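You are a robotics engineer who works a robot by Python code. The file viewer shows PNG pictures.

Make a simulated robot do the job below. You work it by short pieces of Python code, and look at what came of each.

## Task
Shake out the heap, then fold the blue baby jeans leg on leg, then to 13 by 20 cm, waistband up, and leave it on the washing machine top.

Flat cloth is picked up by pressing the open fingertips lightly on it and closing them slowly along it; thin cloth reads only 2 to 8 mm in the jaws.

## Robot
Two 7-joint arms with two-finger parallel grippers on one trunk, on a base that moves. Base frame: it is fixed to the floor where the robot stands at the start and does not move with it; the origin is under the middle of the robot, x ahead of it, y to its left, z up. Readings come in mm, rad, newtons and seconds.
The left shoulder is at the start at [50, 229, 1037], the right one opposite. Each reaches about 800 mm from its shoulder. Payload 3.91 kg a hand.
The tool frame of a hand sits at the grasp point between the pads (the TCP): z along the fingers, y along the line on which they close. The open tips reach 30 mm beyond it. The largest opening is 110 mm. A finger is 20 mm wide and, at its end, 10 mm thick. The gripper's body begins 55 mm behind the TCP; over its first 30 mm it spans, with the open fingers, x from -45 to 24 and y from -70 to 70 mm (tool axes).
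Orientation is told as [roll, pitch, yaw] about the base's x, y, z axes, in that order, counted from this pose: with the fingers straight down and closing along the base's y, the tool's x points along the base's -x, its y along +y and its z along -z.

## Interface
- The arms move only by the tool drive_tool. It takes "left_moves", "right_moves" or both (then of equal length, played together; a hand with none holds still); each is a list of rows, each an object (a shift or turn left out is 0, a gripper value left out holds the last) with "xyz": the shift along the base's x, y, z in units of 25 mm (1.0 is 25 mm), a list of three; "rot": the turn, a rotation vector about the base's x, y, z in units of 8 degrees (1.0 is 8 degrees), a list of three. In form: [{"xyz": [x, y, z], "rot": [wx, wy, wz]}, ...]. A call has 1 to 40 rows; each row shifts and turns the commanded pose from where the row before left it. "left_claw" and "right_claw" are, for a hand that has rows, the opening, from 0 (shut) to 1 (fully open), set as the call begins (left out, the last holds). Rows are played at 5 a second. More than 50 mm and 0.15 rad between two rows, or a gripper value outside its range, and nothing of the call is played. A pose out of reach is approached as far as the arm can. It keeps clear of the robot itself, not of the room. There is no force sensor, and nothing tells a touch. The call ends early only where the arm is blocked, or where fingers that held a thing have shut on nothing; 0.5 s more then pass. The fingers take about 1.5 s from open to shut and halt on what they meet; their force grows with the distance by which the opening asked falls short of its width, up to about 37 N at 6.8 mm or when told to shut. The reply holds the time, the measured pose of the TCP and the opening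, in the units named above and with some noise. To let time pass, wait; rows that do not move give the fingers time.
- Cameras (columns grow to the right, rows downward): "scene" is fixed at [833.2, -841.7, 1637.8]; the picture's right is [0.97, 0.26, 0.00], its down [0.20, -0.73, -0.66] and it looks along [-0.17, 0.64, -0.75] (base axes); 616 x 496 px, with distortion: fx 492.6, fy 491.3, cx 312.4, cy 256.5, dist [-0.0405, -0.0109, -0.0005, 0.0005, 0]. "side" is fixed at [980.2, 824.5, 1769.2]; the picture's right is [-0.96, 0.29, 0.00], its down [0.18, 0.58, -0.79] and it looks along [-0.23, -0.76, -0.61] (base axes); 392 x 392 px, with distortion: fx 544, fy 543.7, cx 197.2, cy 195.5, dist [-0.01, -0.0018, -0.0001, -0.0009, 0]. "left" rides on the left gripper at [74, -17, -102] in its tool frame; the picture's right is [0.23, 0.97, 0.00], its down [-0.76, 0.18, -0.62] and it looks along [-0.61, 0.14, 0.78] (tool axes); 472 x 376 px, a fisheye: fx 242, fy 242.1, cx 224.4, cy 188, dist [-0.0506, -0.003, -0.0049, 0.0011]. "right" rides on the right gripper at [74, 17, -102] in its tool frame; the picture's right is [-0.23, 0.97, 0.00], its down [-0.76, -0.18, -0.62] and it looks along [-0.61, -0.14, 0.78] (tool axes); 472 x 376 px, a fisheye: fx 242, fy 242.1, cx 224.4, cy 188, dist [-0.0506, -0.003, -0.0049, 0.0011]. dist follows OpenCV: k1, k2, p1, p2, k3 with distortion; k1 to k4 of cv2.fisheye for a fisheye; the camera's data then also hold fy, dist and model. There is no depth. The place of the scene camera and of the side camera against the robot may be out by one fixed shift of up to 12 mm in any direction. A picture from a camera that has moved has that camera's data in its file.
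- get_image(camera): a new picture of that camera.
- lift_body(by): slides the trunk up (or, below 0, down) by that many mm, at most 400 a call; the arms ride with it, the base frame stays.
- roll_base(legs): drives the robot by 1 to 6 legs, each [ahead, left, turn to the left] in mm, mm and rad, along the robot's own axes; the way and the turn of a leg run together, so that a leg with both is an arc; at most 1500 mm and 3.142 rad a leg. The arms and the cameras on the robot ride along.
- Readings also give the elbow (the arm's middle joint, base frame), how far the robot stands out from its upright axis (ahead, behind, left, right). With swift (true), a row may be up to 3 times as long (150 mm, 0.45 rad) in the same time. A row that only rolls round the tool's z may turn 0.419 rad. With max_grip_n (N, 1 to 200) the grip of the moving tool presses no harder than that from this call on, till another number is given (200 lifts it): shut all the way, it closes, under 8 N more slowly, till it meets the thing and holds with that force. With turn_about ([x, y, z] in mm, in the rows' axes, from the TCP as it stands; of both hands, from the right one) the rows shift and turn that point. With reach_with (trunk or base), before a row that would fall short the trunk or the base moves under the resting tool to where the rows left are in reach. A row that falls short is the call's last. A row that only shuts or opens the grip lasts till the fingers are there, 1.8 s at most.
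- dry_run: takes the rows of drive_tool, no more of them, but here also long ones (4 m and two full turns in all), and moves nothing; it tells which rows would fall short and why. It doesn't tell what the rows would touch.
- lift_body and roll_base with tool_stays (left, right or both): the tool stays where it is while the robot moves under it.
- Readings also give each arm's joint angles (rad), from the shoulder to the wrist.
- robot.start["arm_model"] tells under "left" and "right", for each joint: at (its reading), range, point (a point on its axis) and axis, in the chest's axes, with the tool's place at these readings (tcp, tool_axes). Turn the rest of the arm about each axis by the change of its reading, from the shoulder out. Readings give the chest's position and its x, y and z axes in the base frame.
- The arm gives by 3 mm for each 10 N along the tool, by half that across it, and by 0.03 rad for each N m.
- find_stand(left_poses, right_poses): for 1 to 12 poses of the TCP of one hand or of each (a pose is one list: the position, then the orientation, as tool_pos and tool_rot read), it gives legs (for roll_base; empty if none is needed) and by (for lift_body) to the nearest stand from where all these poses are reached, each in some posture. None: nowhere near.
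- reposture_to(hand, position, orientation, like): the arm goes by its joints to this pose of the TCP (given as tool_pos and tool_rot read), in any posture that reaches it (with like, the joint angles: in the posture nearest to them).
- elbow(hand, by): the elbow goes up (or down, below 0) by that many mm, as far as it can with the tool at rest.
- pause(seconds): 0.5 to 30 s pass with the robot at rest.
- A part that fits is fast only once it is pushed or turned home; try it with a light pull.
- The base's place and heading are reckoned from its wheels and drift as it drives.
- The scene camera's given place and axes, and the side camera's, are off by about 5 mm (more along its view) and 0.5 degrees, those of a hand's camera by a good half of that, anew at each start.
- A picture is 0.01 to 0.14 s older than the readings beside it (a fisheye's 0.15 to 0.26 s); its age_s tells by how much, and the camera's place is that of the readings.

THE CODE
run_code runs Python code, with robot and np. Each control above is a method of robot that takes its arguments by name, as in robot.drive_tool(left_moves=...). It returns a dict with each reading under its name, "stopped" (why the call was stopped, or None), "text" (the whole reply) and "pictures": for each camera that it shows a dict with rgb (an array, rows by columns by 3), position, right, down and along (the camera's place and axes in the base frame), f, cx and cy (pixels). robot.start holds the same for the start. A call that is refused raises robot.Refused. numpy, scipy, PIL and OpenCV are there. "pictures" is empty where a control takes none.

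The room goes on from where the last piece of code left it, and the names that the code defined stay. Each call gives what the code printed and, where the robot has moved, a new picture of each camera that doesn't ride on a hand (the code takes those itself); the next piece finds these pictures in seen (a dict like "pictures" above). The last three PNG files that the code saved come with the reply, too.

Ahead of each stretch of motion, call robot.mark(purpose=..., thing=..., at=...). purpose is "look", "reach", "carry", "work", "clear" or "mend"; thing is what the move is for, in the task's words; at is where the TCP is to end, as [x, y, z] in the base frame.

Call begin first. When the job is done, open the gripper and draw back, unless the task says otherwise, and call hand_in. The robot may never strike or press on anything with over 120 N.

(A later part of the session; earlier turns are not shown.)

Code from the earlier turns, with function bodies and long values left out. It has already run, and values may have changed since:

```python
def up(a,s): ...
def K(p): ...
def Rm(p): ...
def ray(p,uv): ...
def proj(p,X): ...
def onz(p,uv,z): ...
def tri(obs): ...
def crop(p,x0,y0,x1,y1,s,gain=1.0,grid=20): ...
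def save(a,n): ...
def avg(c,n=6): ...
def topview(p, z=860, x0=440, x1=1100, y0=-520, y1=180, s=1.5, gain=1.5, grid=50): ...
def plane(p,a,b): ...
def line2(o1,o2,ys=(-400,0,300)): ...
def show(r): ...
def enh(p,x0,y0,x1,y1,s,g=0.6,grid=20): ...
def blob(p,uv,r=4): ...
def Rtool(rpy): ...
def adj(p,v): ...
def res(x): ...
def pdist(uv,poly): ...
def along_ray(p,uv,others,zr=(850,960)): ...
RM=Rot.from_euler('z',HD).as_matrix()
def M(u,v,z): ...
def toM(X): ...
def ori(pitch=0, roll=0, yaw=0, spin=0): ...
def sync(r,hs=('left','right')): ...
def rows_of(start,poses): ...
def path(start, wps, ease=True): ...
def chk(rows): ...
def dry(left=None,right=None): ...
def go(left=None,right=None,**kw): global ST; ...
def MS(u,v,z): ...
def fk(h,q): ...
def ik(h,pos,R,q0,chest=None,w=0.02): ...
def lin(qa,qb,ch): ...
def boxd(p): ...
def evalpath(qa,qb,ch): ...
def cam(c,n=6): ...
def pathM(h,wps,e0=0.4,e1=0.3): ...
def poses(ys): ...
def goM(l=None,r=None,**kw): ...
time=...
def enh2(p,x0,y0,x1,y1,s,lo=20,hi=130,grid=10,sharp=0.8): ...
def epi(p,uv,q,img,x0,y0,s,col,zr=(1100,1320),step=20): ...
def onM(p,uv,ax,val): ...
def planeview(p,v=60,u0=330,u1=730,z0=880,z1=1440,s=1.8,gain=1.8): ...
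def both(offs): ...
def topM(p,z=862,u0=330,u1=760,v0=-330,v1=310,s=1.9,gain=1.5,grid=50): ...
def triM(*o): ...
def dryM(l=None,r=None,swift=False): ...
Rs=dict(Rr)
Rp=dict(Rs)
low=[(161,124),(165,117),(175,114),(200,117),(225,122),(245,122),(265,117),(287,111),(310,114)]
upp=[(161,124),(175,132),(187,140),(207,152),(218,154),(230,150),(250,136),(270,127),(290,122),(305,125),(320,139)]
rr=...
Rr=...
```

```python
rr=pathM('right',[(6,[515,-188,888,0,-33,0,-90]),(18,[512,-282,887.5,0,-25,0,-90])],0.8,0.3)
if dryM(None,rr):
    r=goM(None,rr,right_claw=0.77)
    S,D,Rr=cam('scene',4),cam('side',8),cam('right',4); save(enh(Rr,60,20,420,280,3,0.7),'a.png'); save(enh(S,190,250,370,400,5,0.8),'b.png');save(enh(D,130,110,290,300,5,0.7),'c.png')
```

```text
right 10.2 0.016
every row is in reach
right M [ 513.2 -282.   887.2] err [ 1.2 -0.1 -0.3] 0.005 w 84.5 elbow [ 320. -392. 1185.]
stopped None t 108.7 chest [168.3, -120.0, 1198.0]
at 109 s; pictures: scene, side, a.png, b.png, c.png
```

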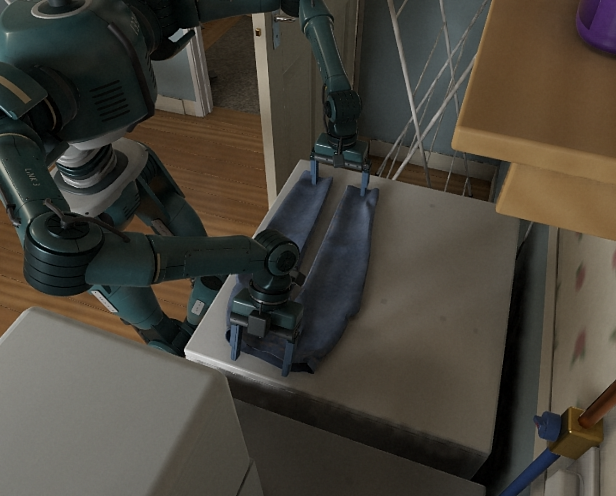

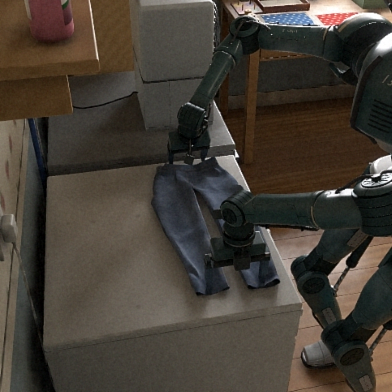

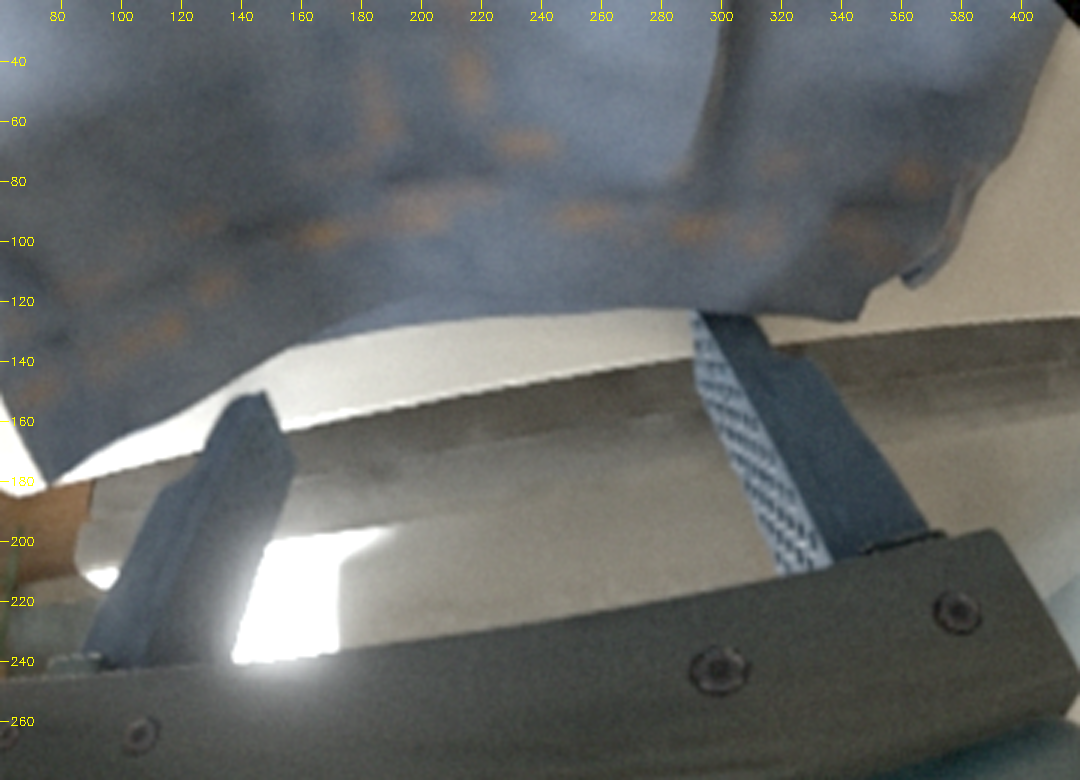

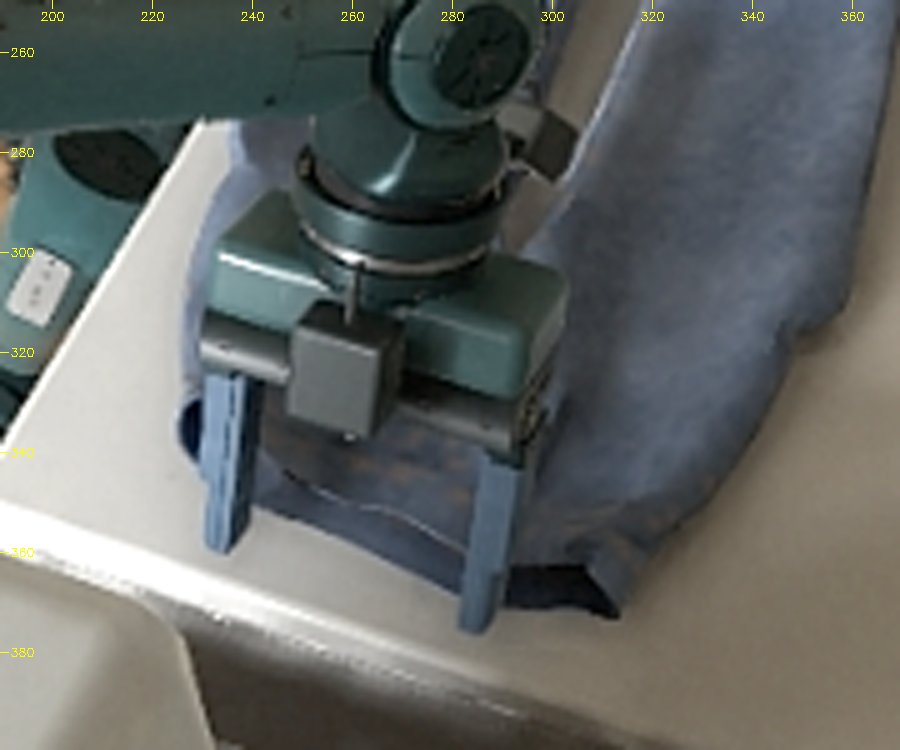

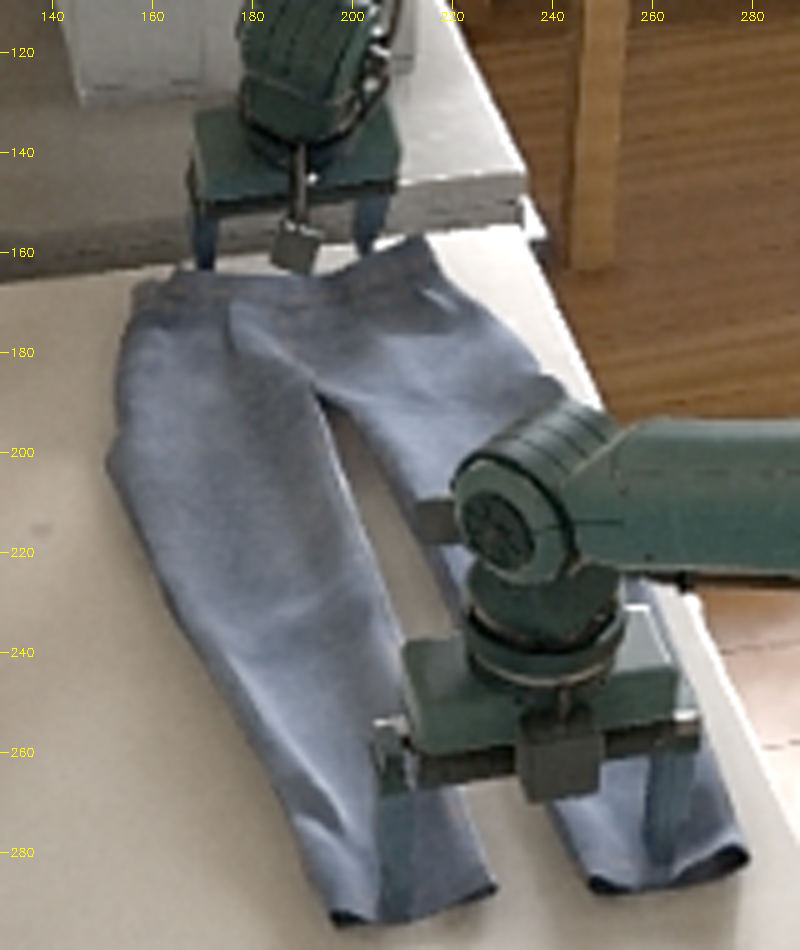

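```python
l=pathM('left',[(3,[495,208,925,0,0,0,90]),(10,[415,178,975,0,0,0,90])],0.6,0.3)
rr=pathM('right',[(3,[510,-285,930,0,-22,0,-90]),(10,[420,-200,975,0,0,0,-90])],0.6,0.3)
if dryM(l,rr):
    robot.mark(purpose='reach',thing='near leg of the jeans',at=M(*l[-1][:3]).tolist())
    r=goM(l,rr,left_claw=0.42,right_claw=0.42); time.sleep(1)
    S,D,L,Rr=cam('scene',8),cam('side',14),cam('left',8),cam('right',8)
    save(np.vstack([topM(S,862,gain=1.7,u1=680),topM(D,862,gain=1.9,u1=680)]),'a.png')
    save(np.vstack([topM(L,862,gain=1.5,u1=680),topM(Rr,862,gain=1.3,u1=680)]),'b.png')
```

```text
left 18.2 0.0
right 25.0 0.07
every row is in reach
left M [413.9 178.  976.3] err [-1.1  0.   1.3] 0.0 w 46.5 elbow [ 292.  436. 1262.]
right M [ 421.8 -199.6  975.1] err [1.9 0.2 0.1] 0.005 w 46.5 elbow [ 267. -452. 1214.]
stopped None t 111.4 chest [168.7, -119.7, 1197.3]
at 111 s; pictures: scene, side, a.png, b.png
```

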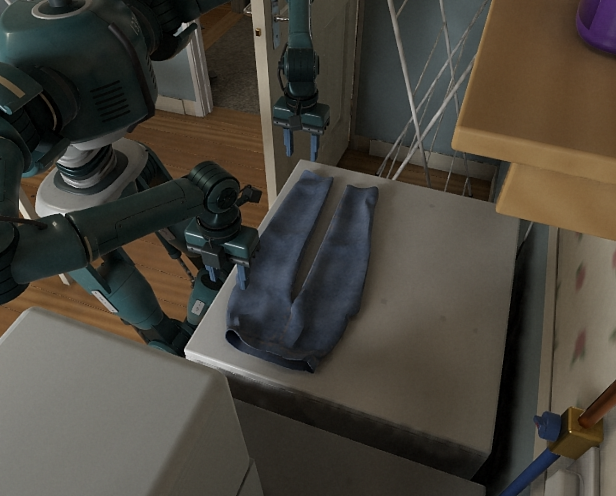

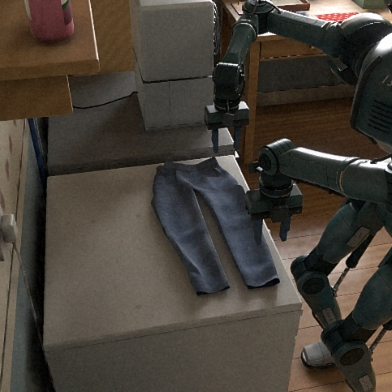

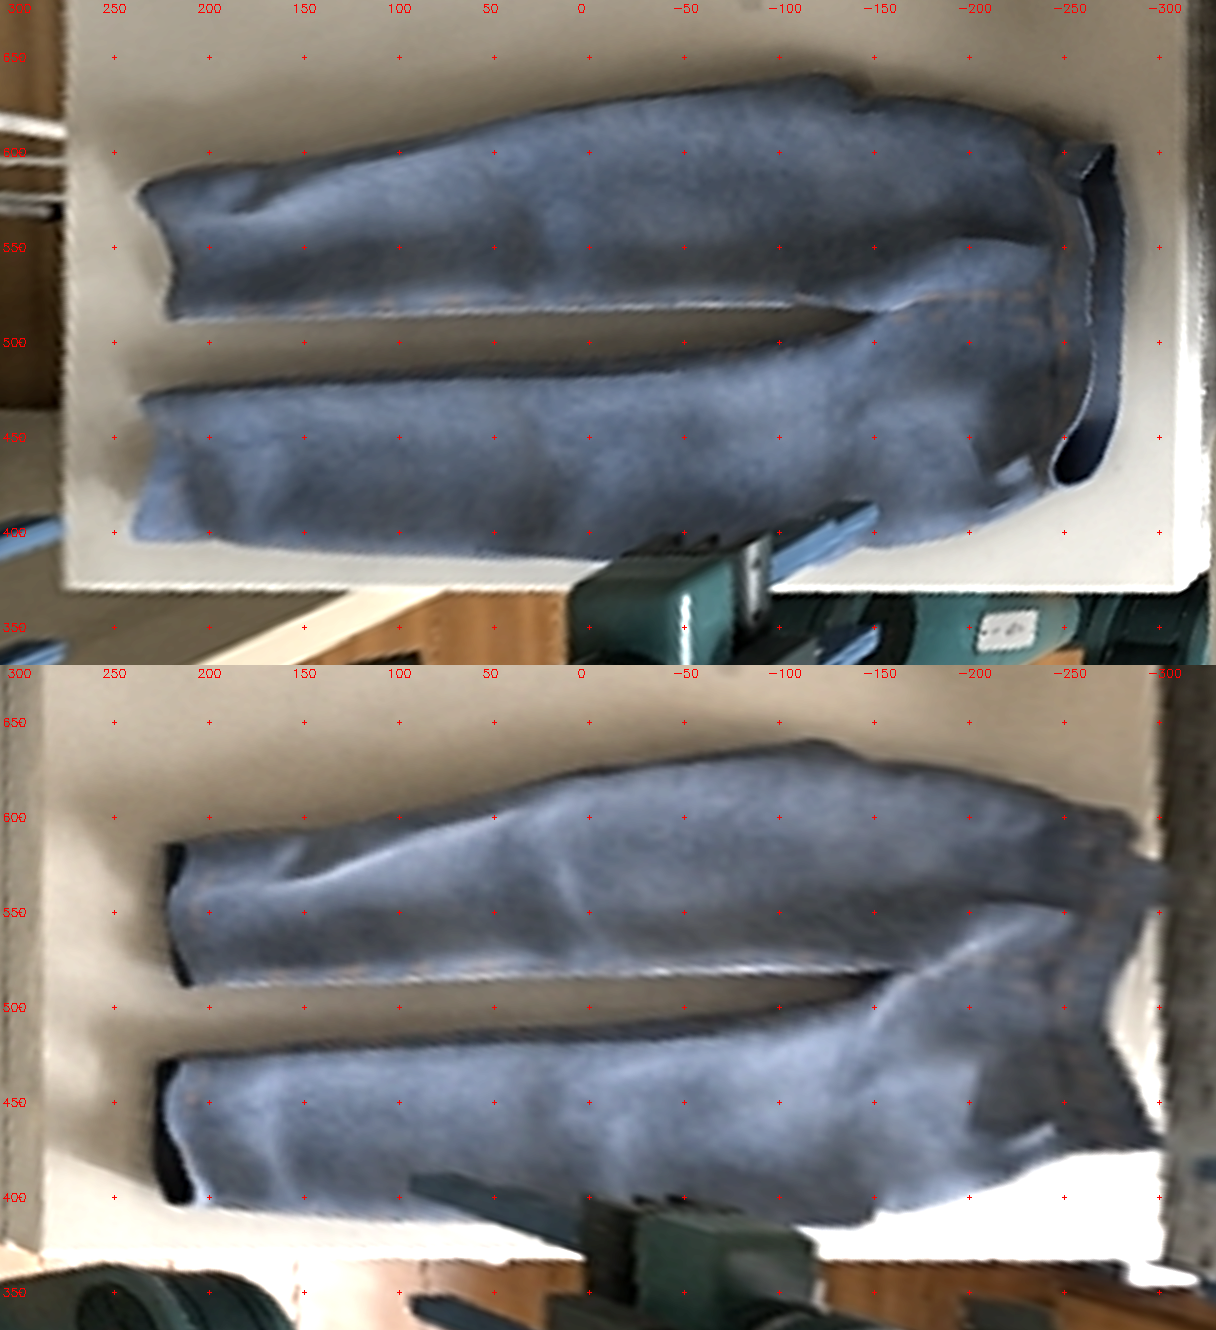

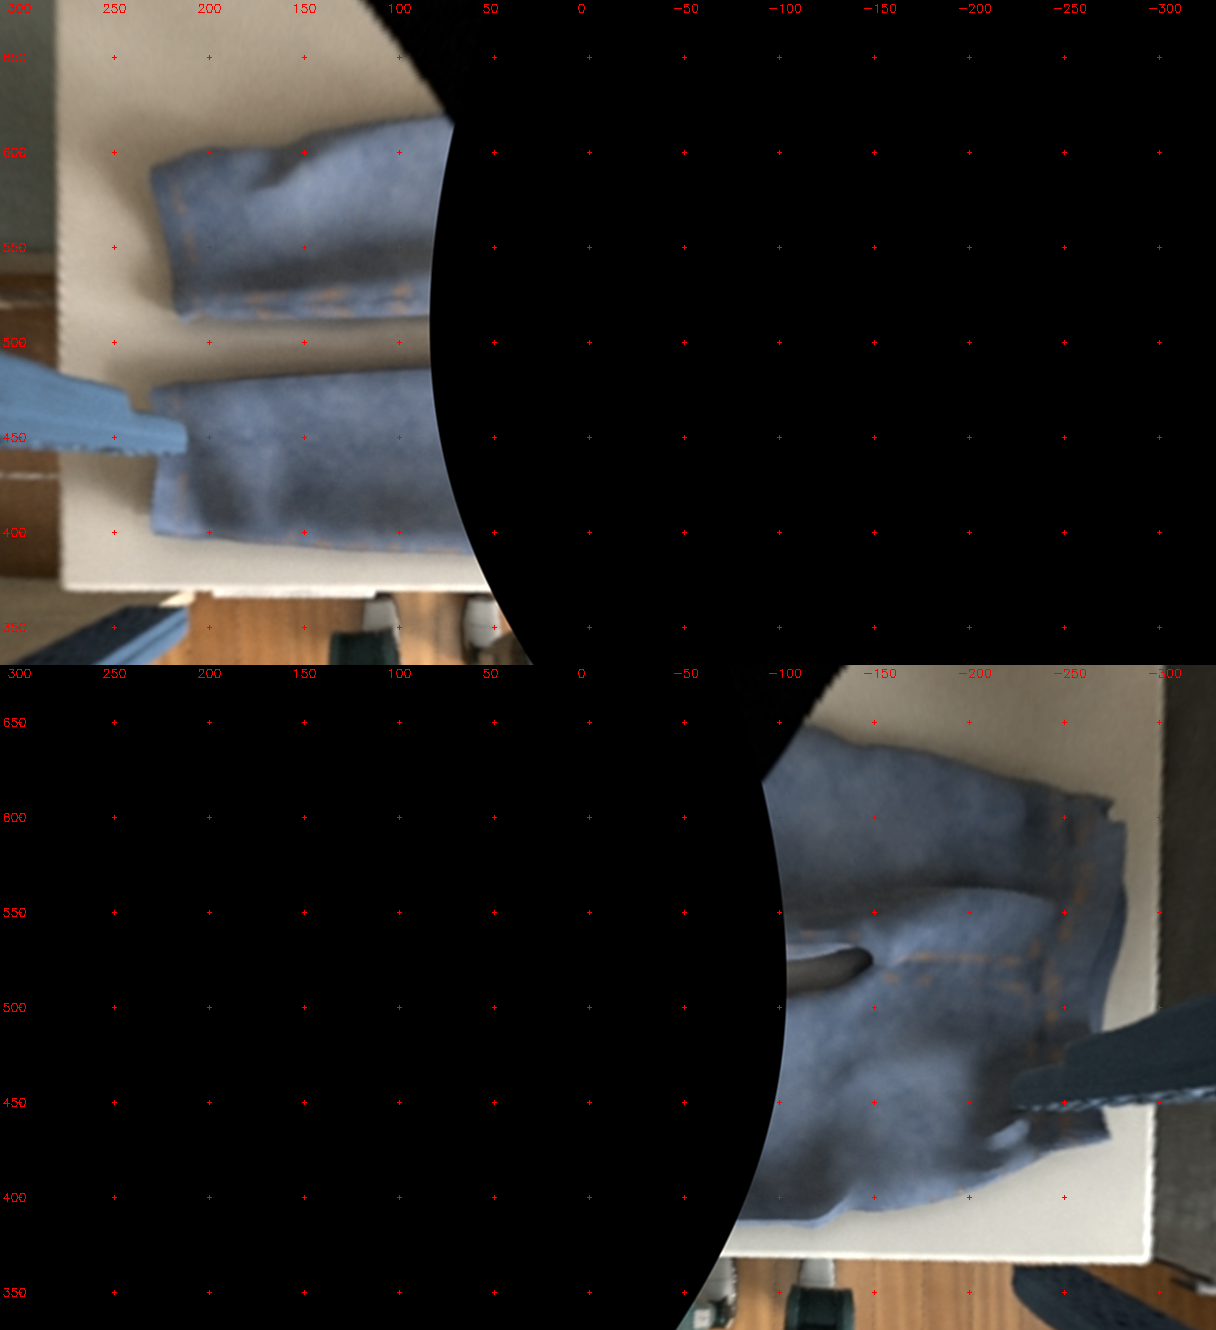

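```python
l=pathM('left',[(8,[413,180,883.5,0,0,0,90])],0.5,0.15)
rr=pathM('right',[(8,[414,-196,882.5,0,0,0,-90])],0.5,0.15)
if dryM(l,rr):
    robot.mark(purpose='reach',thing='near leg of the jeans',at=M(*l[-1][:3]).tolist())
    r=goM(l,rr)
    L,Rr=cam('left',4),cam('right',4);save(np.hstack([enh(L,90,30,370,250,2.7,0.8),enh(Rr,90,30,370,250,2.7,0.8)]),'c.png')
```

```text
left 15.3 0.0
right 15.5 0.0
every row is in reach
left M [411.7 179.6 884.7] err [-1.3 -0.3  1.2] 0.003 w 46.9 elbow [ 311.  423. 1220.]
right M [ 415.9 -195.6  885.5] err [1.9 0.2 3. ] 0.005 w 46.2 elbow [ 278. -442. 1177.]
stopped None t 113.5 chest [168.2, -119.8, 1196.0]
at 113 s; pictures: scene, side, c.png
```

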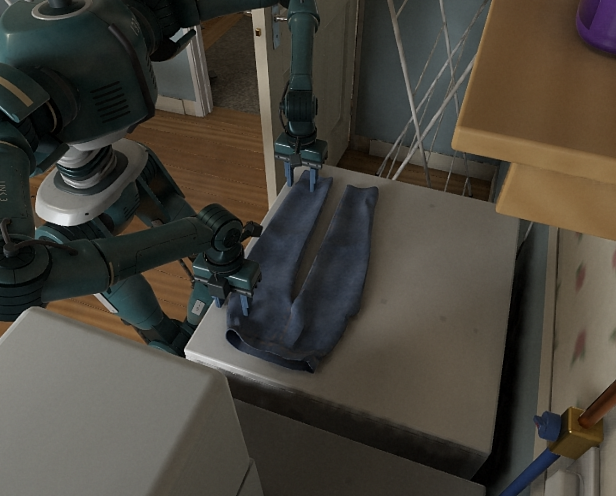

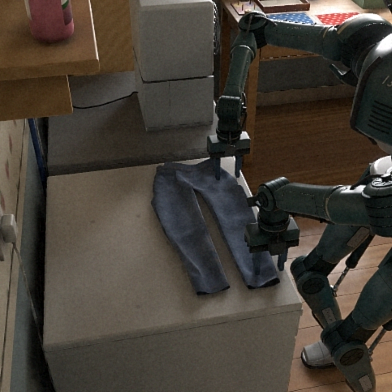

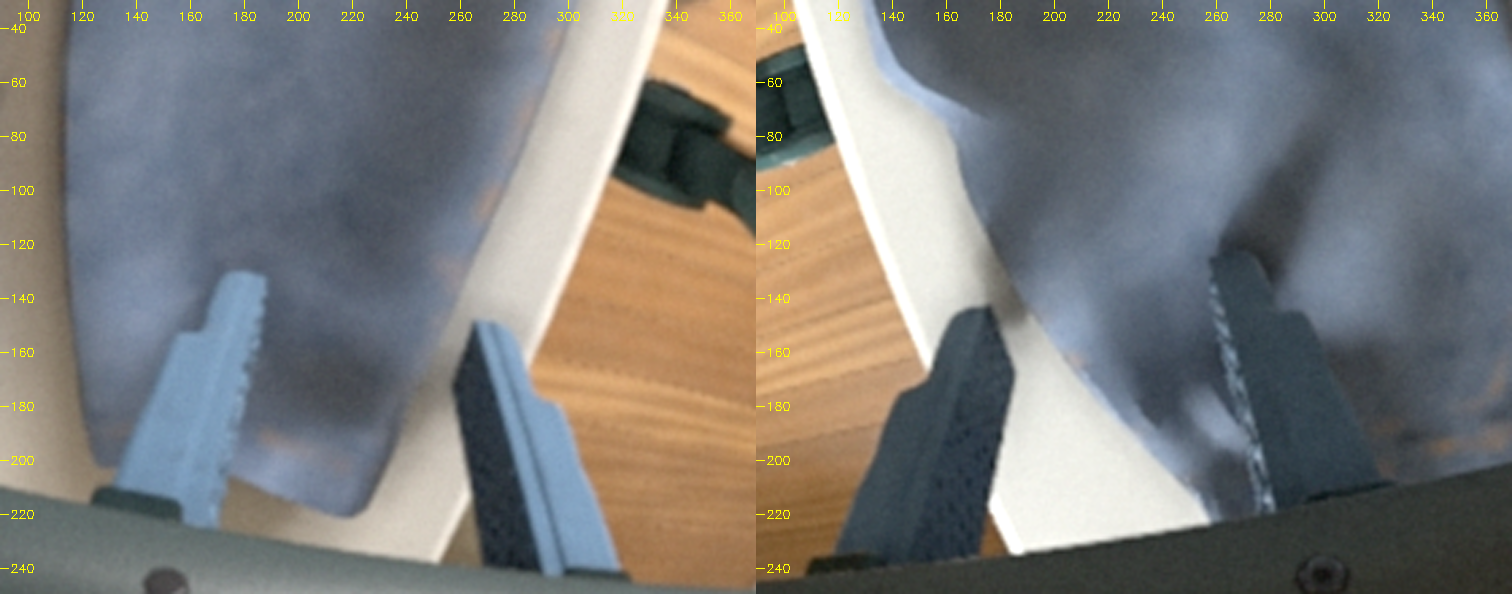

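```python
l=[np.array([u,180,881.7,0,0,0,90.]) for u in (420,426,430,431,431)]
rr=[np.array([u,-196,883,0,0,0,-90.]) for u in (421,427,431,432,432)]
robot.mark(purpose='reach',thing='near leg of the jeans',at=M(*l[-1][:3]).tolist())
r=goM(l,rr,left_claw=0.0,right_claw=0.0)
L,Rr=cam('left',4),cam('right',4);save(np.hstack([enh(L,90,30,370,250,2.7,0.8),enh(Rr,90,30,370,250,2.7,0.8)]),'c.png')
S,D=cam('scene',6),cam('side',8)
save(np.vstack([topM(S,862,gain=1.7,u1=680),topM(D,862,gain=1.9,u1=680)]),'a.png')
```

```text
left M [429.3 179.3 884.4] err [-1.8 -0.5  2.7] 0.005 w 4.6 elbow [ 315.  418. 1217.]
right M [ 434.3 -194.6  887.1] err [2.4 1.3 4.1] 0.005 w 4.6 elbow [ 285. -436. 1177.]
stopped None t 114.7 chest [167.8, -119.7, 1195.9]
at 115 s; pictures: scene, side, c.png, a.png
```

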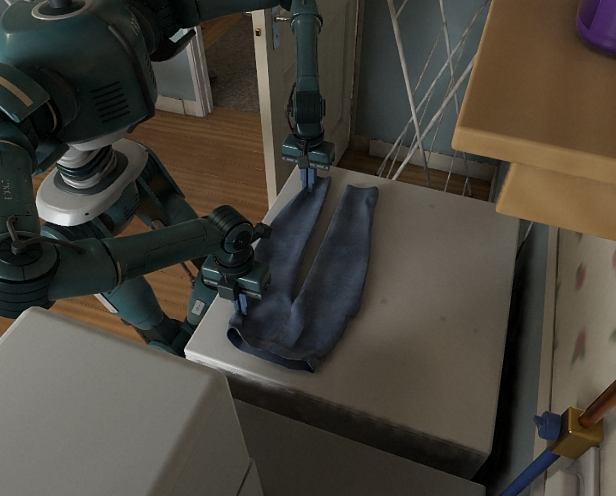

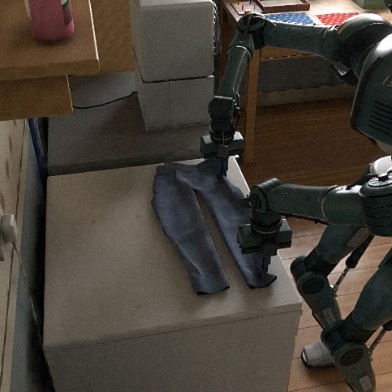

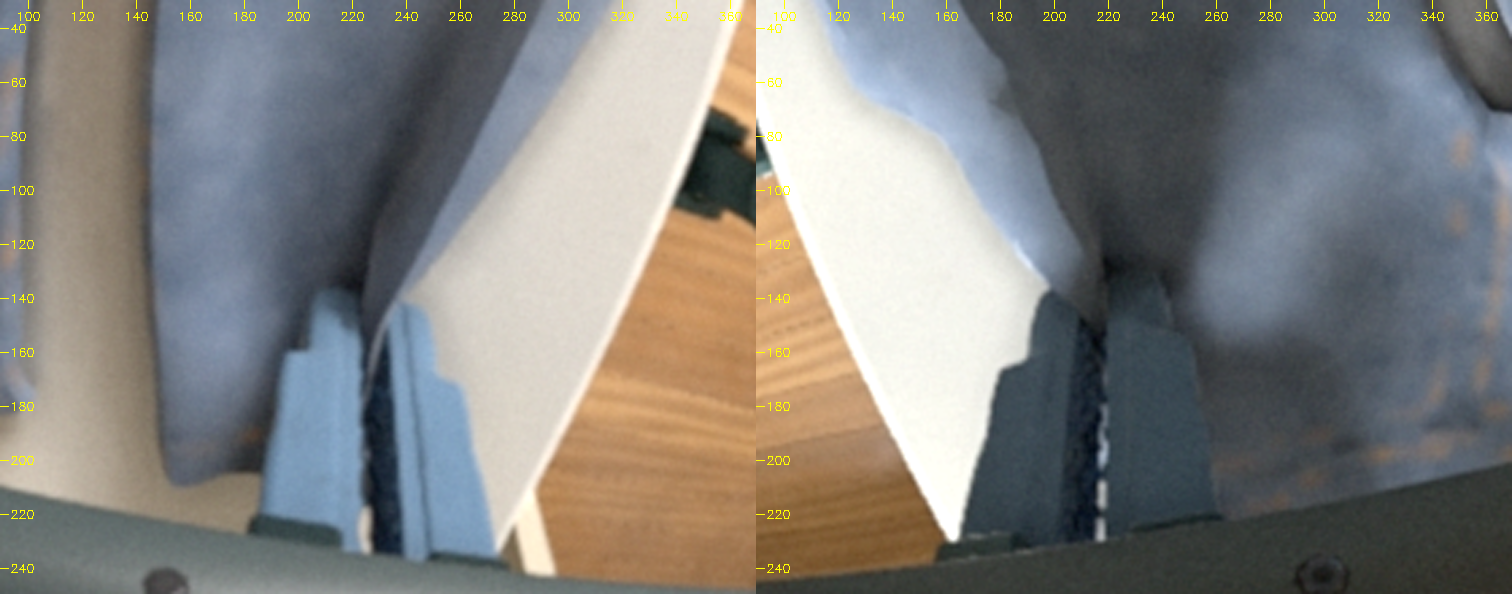

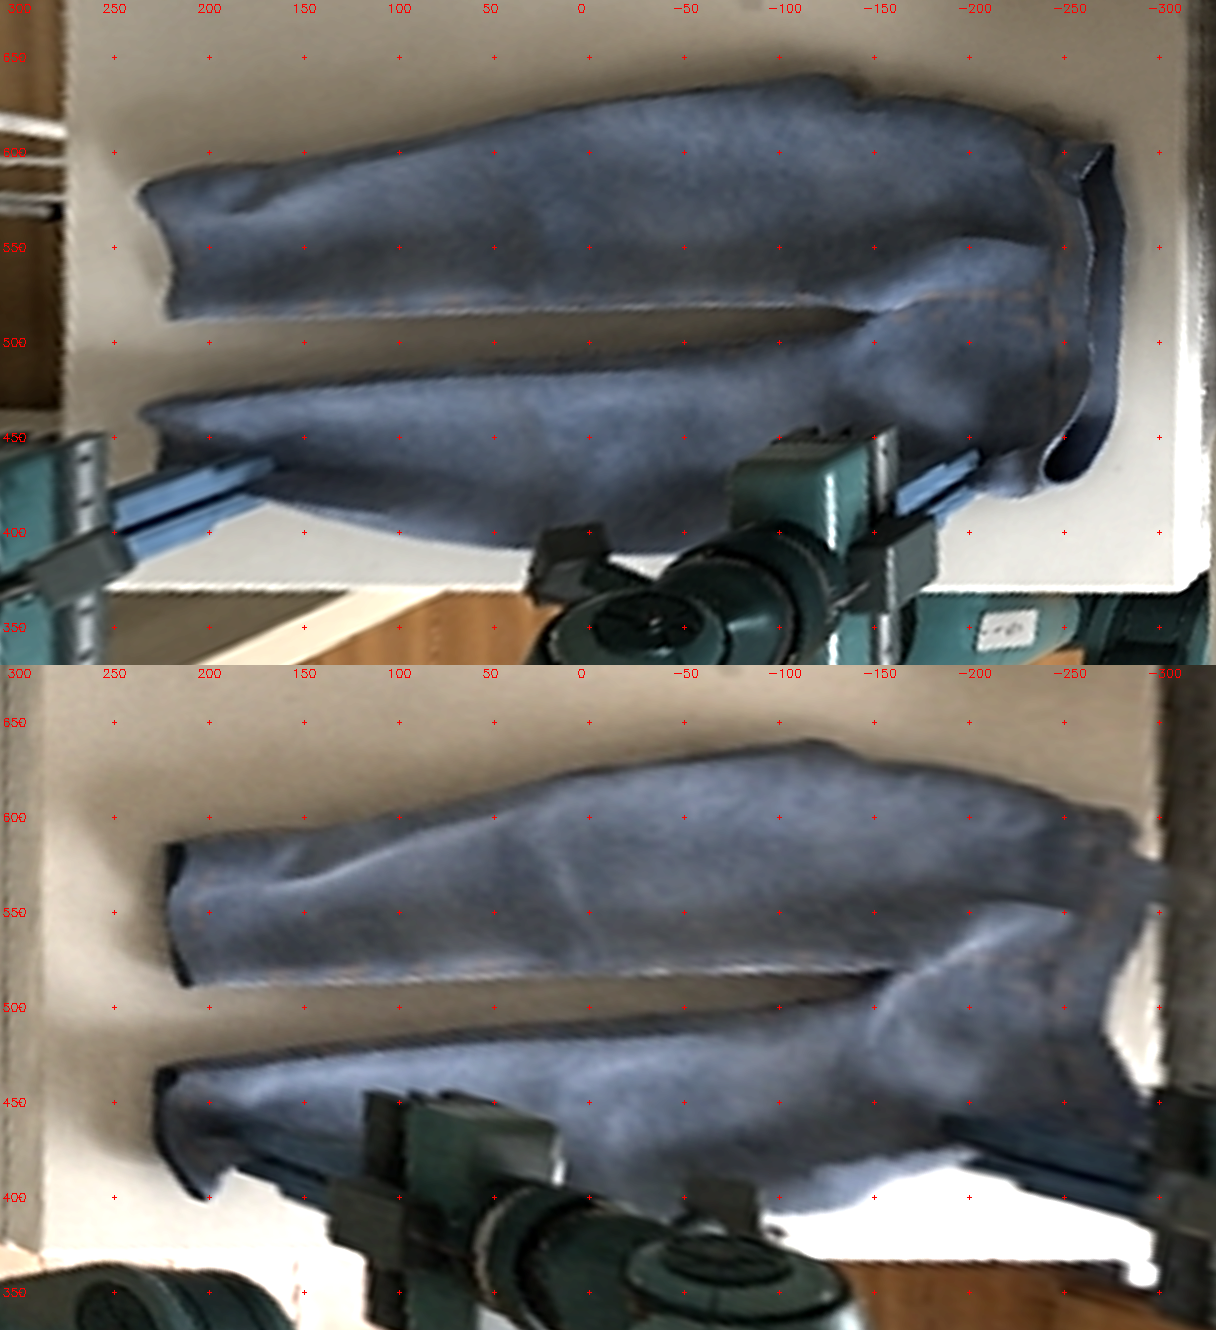

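```python
l=pathM('left',[(4,[440,180,925,6,0,0,90]),(8,[470,181,960,4,0,0,90]),(12,[512,181,968,-5,0,0,90])],0.4,0.7)
rr=pathM('right',[(4,[444,-196,920,6,0,0,-90]),(8,[478,-196,950,4,0,0,-90]),(12,[528,-197,958,-4,0,0,-90])],0.4,0.7)
l2=[np.array([571,178,903,-20,0,0,90.])]; r2=[np.array([598,-197,904,-14,0,0,-90.])]
dryM(l+l2,rr+r2)
if dryM(l,rr):
    robot.mark(purpose='work',thing='fold the jeans leg on leg',at=M(571,178,903).tolist())
    r=goM(l,rr)
    S,D,L,Rr=cam('scene',4),cam('side',8),cam('left',4),cam('right',4)
    save(enh(S,200,110,420,390,3.5,0.8),'a.png');save(enh(D,120,100,300,310,4.5,0.7),'b.png');save(np.hstack([enh(L,40,0,420,280,2,0.8),enh(Rr,40,0,420,280,2,0.8)]),'c.png')
```

```text
left 87.8 0.262
right 88.4 0.175
every row is in reach
left 13.1 0.047
right 13.6 0.042
every row is in reach
left M [511.5 180.2 968.1] err [-0.6 -0.7  0.1] 0.002 w 4.0 elbow [ 329.  389. 1244.]
right M [ 529.8 -196.6  957.8] err [ 1.8  0.2 -0.2] 0.007 w 3.6 elbow [ 321. -391. 1201.]
stopped None t 117.7 chest [168.9, -119.9, 1196.5]
at 118 s; pictures: scene, side, a.png, b.png, c.png
```

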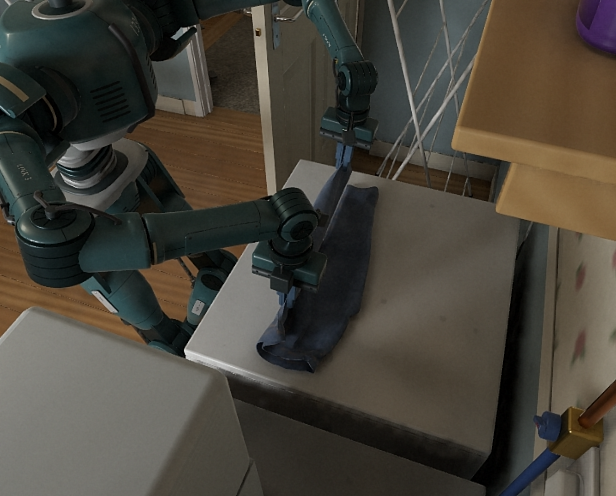

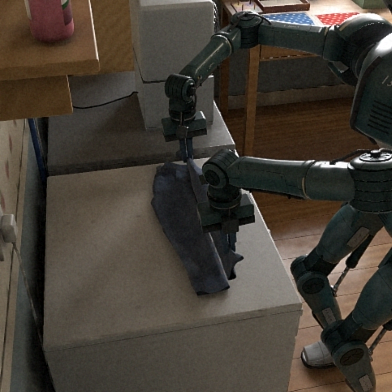

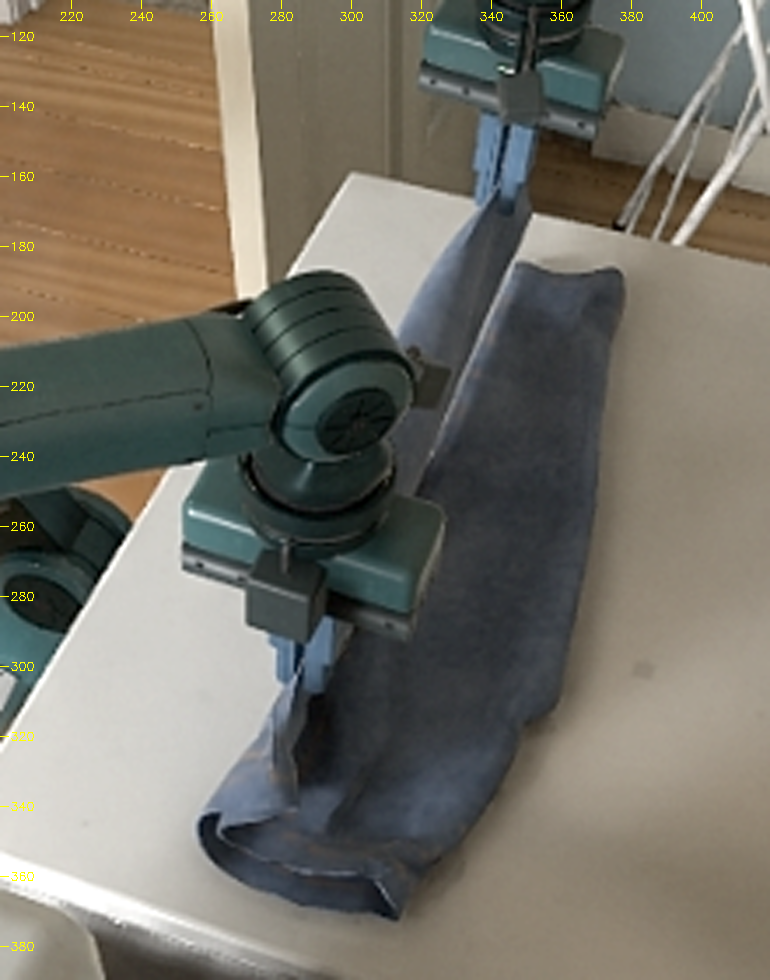

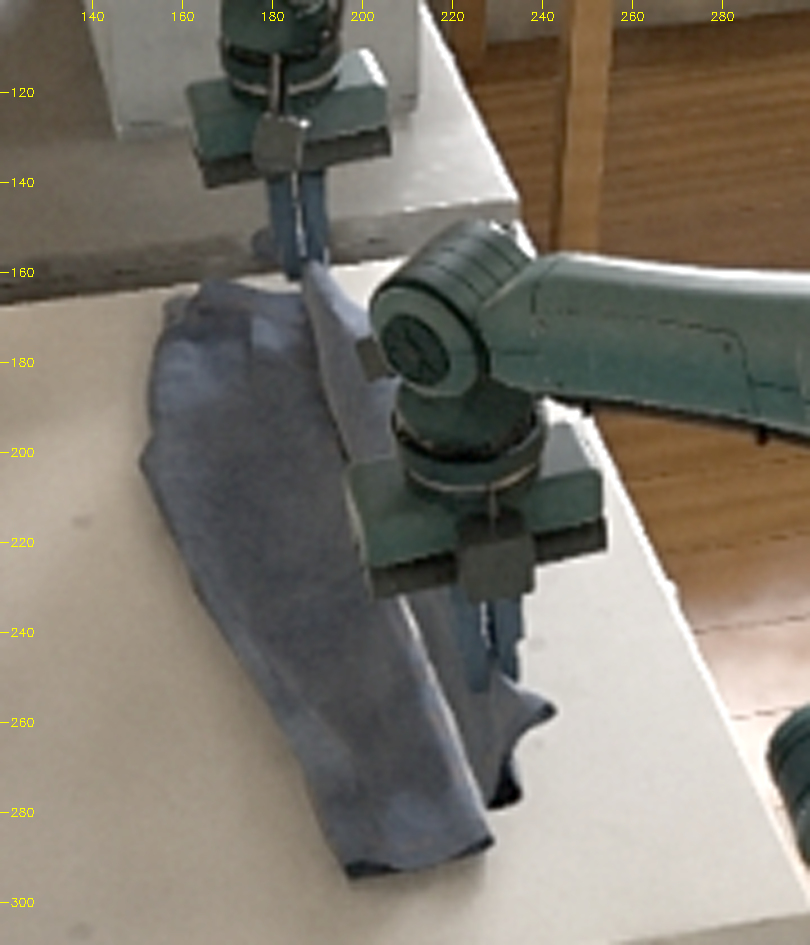

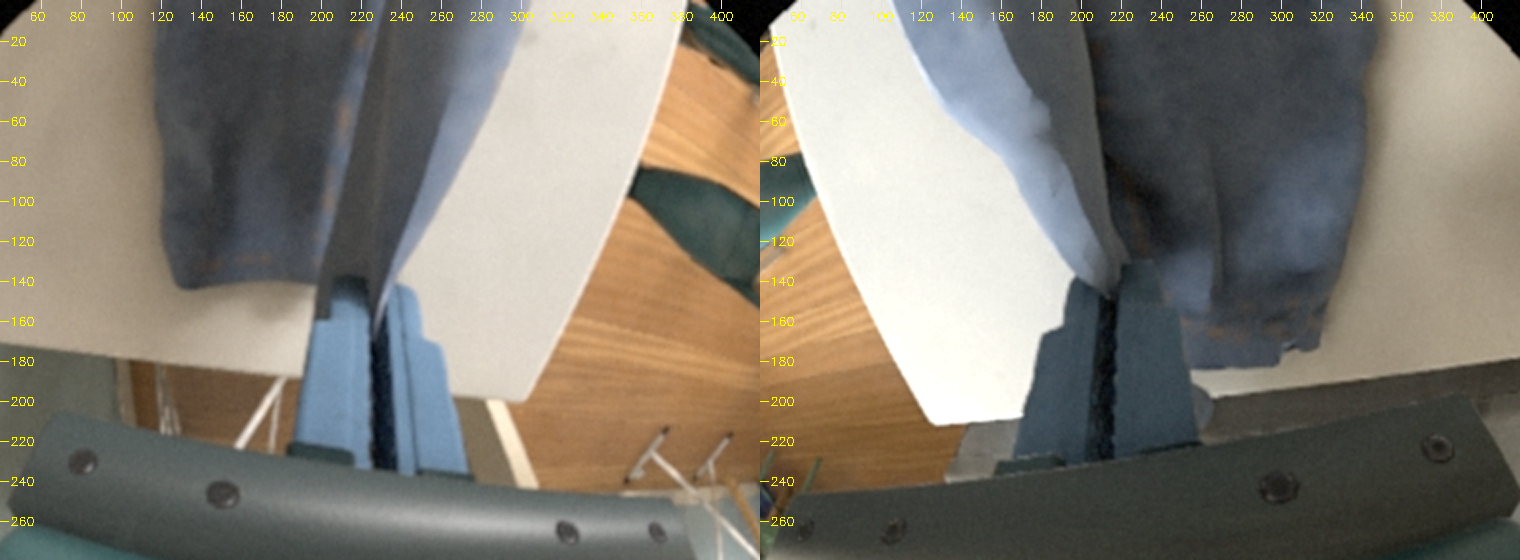

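```python
l=pathM('left',[(4,[548,183,942,-13,0,0,90]),(9,[573,183,901,-22,0,0,90])],0.8,0.3)
rr=pathM('right',[(4,[572,-200,941,-9,0,0,-90]),(9,[600,-201,903,-14,0,0,-90])],0.8,0.3)
if dryM(l,rr):
    r=goM(l,rr)
    S,D,L,Rr=cam('scene',4),cam('side',8),cam('left',4),cam('right',4)
    save(enh(S,230,130,430,390,4,0.8),'a.png');save(enh(D,120,100,300,310,4.5,0.7),'b.png');save(np.hstack([enh(L,40,0,420,280,2,0.8),enh(Rr,40,0,420,280,2,0.8)]),'c.png')
```

```text
left 11.8 0.039
right 12.8 0.023
every row is in reach
left M [572.1 180.3 901.3] err [-1.1 -2.6  0.3] 0.007 w 4.0 elbow [ 369.  273. 1161.]
right M [ 601.2 -198.7  902.6] err [ 1.4  2.2 -0.4] 0.004 w 3.6 elbow [ 364. -276. 1153.]
stopped None t 120.5 chest [168.7, -119.6, 1196.5]
at 120 s; pictures: scene, side, a.png, b.png, c.png
```

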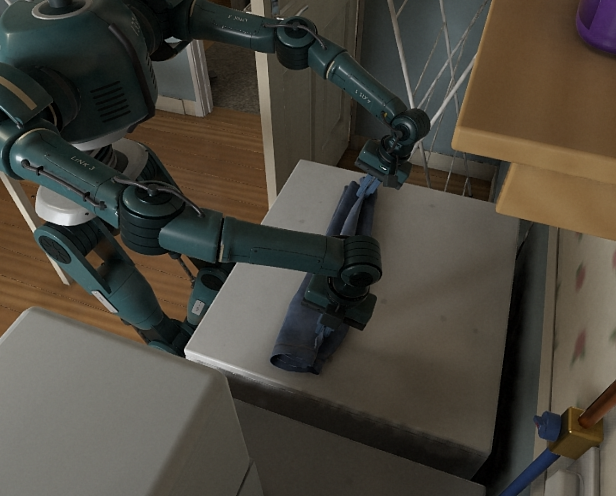

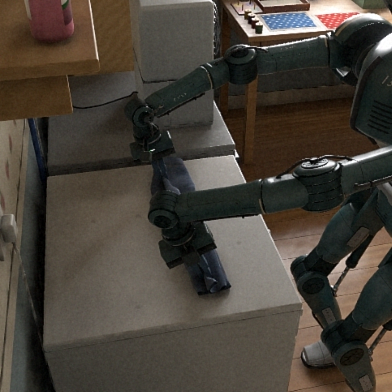

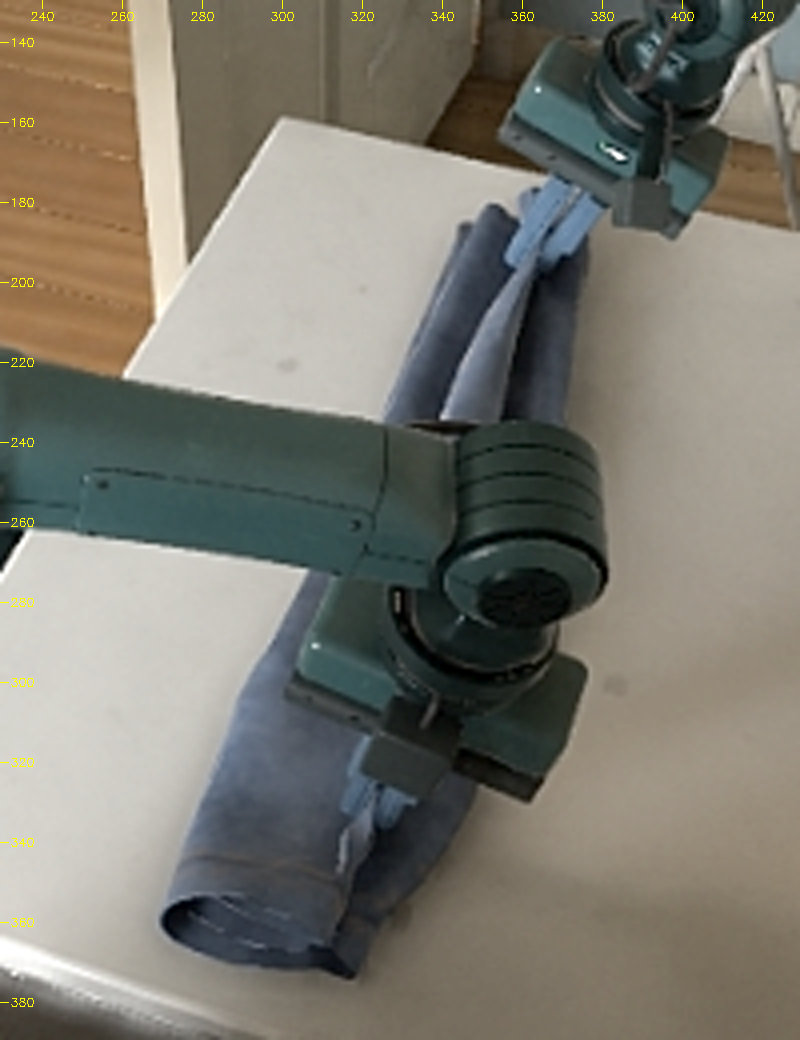

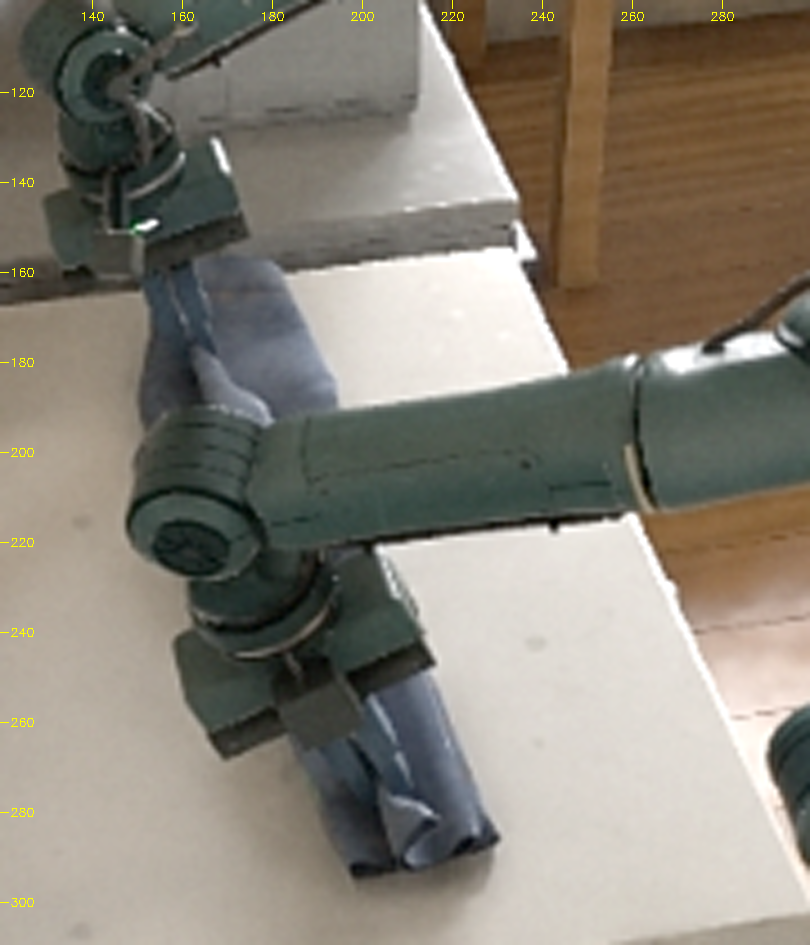

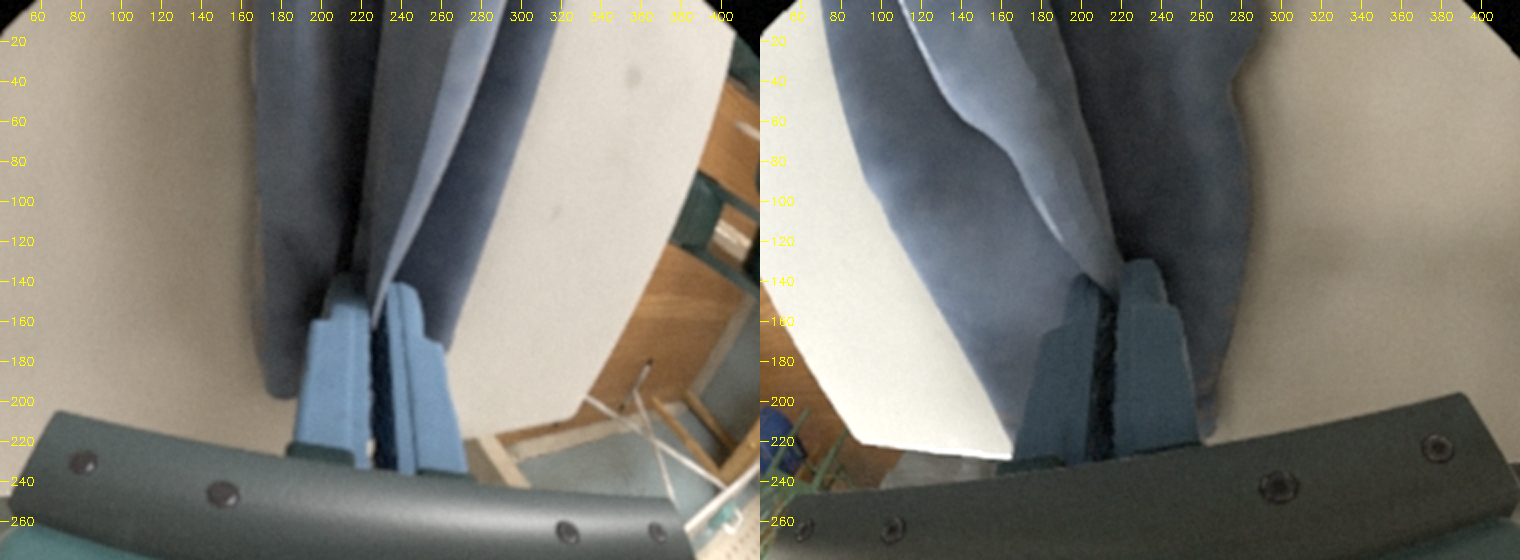

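```python
robot.mark(purpose='clear',thing='near leg of the jeans',at=M(573,181,903).tolist())
l=[np.array([573,181,903,-22,0,0,90.])]*4; rr=[np.array([600,-199,904,-14,0,0,-90.])]*4
r=goM(l,rr,left_claw=0.4,right_claw=0.4); time.sleep(1.5)
S,D,L,Rr=cam('scene',4),cam('side',8),cam('left',4),cam('right',4)
save(enh(S,230,130,430,390,4,0.8),'a.png');save(enh(D,120,100,300,310,4.5,0.7),'b.png');save(np.hstack([enh(L,40,0,420,280,2,0.8),enh(Rr,40,0,420,280,2,0.8)]),'c.png')
```

```text
left M [572.6 180.4 903. ] err [-0.5 -0.6  0. ] 0.007 w 44.2 elbow [ 369.  269. 1160.]
right M [ 601.8 -199.   903.7] err [ 1.8 -0.2 -0.3] 0.004 w 43.6 elbow [ 364. -275. 1153.]
stopped None t 121.3 chest [168.7, -119.8, 1196.5]
at 121 s; pictures: scene, side, a.png, b.png, c.png
```

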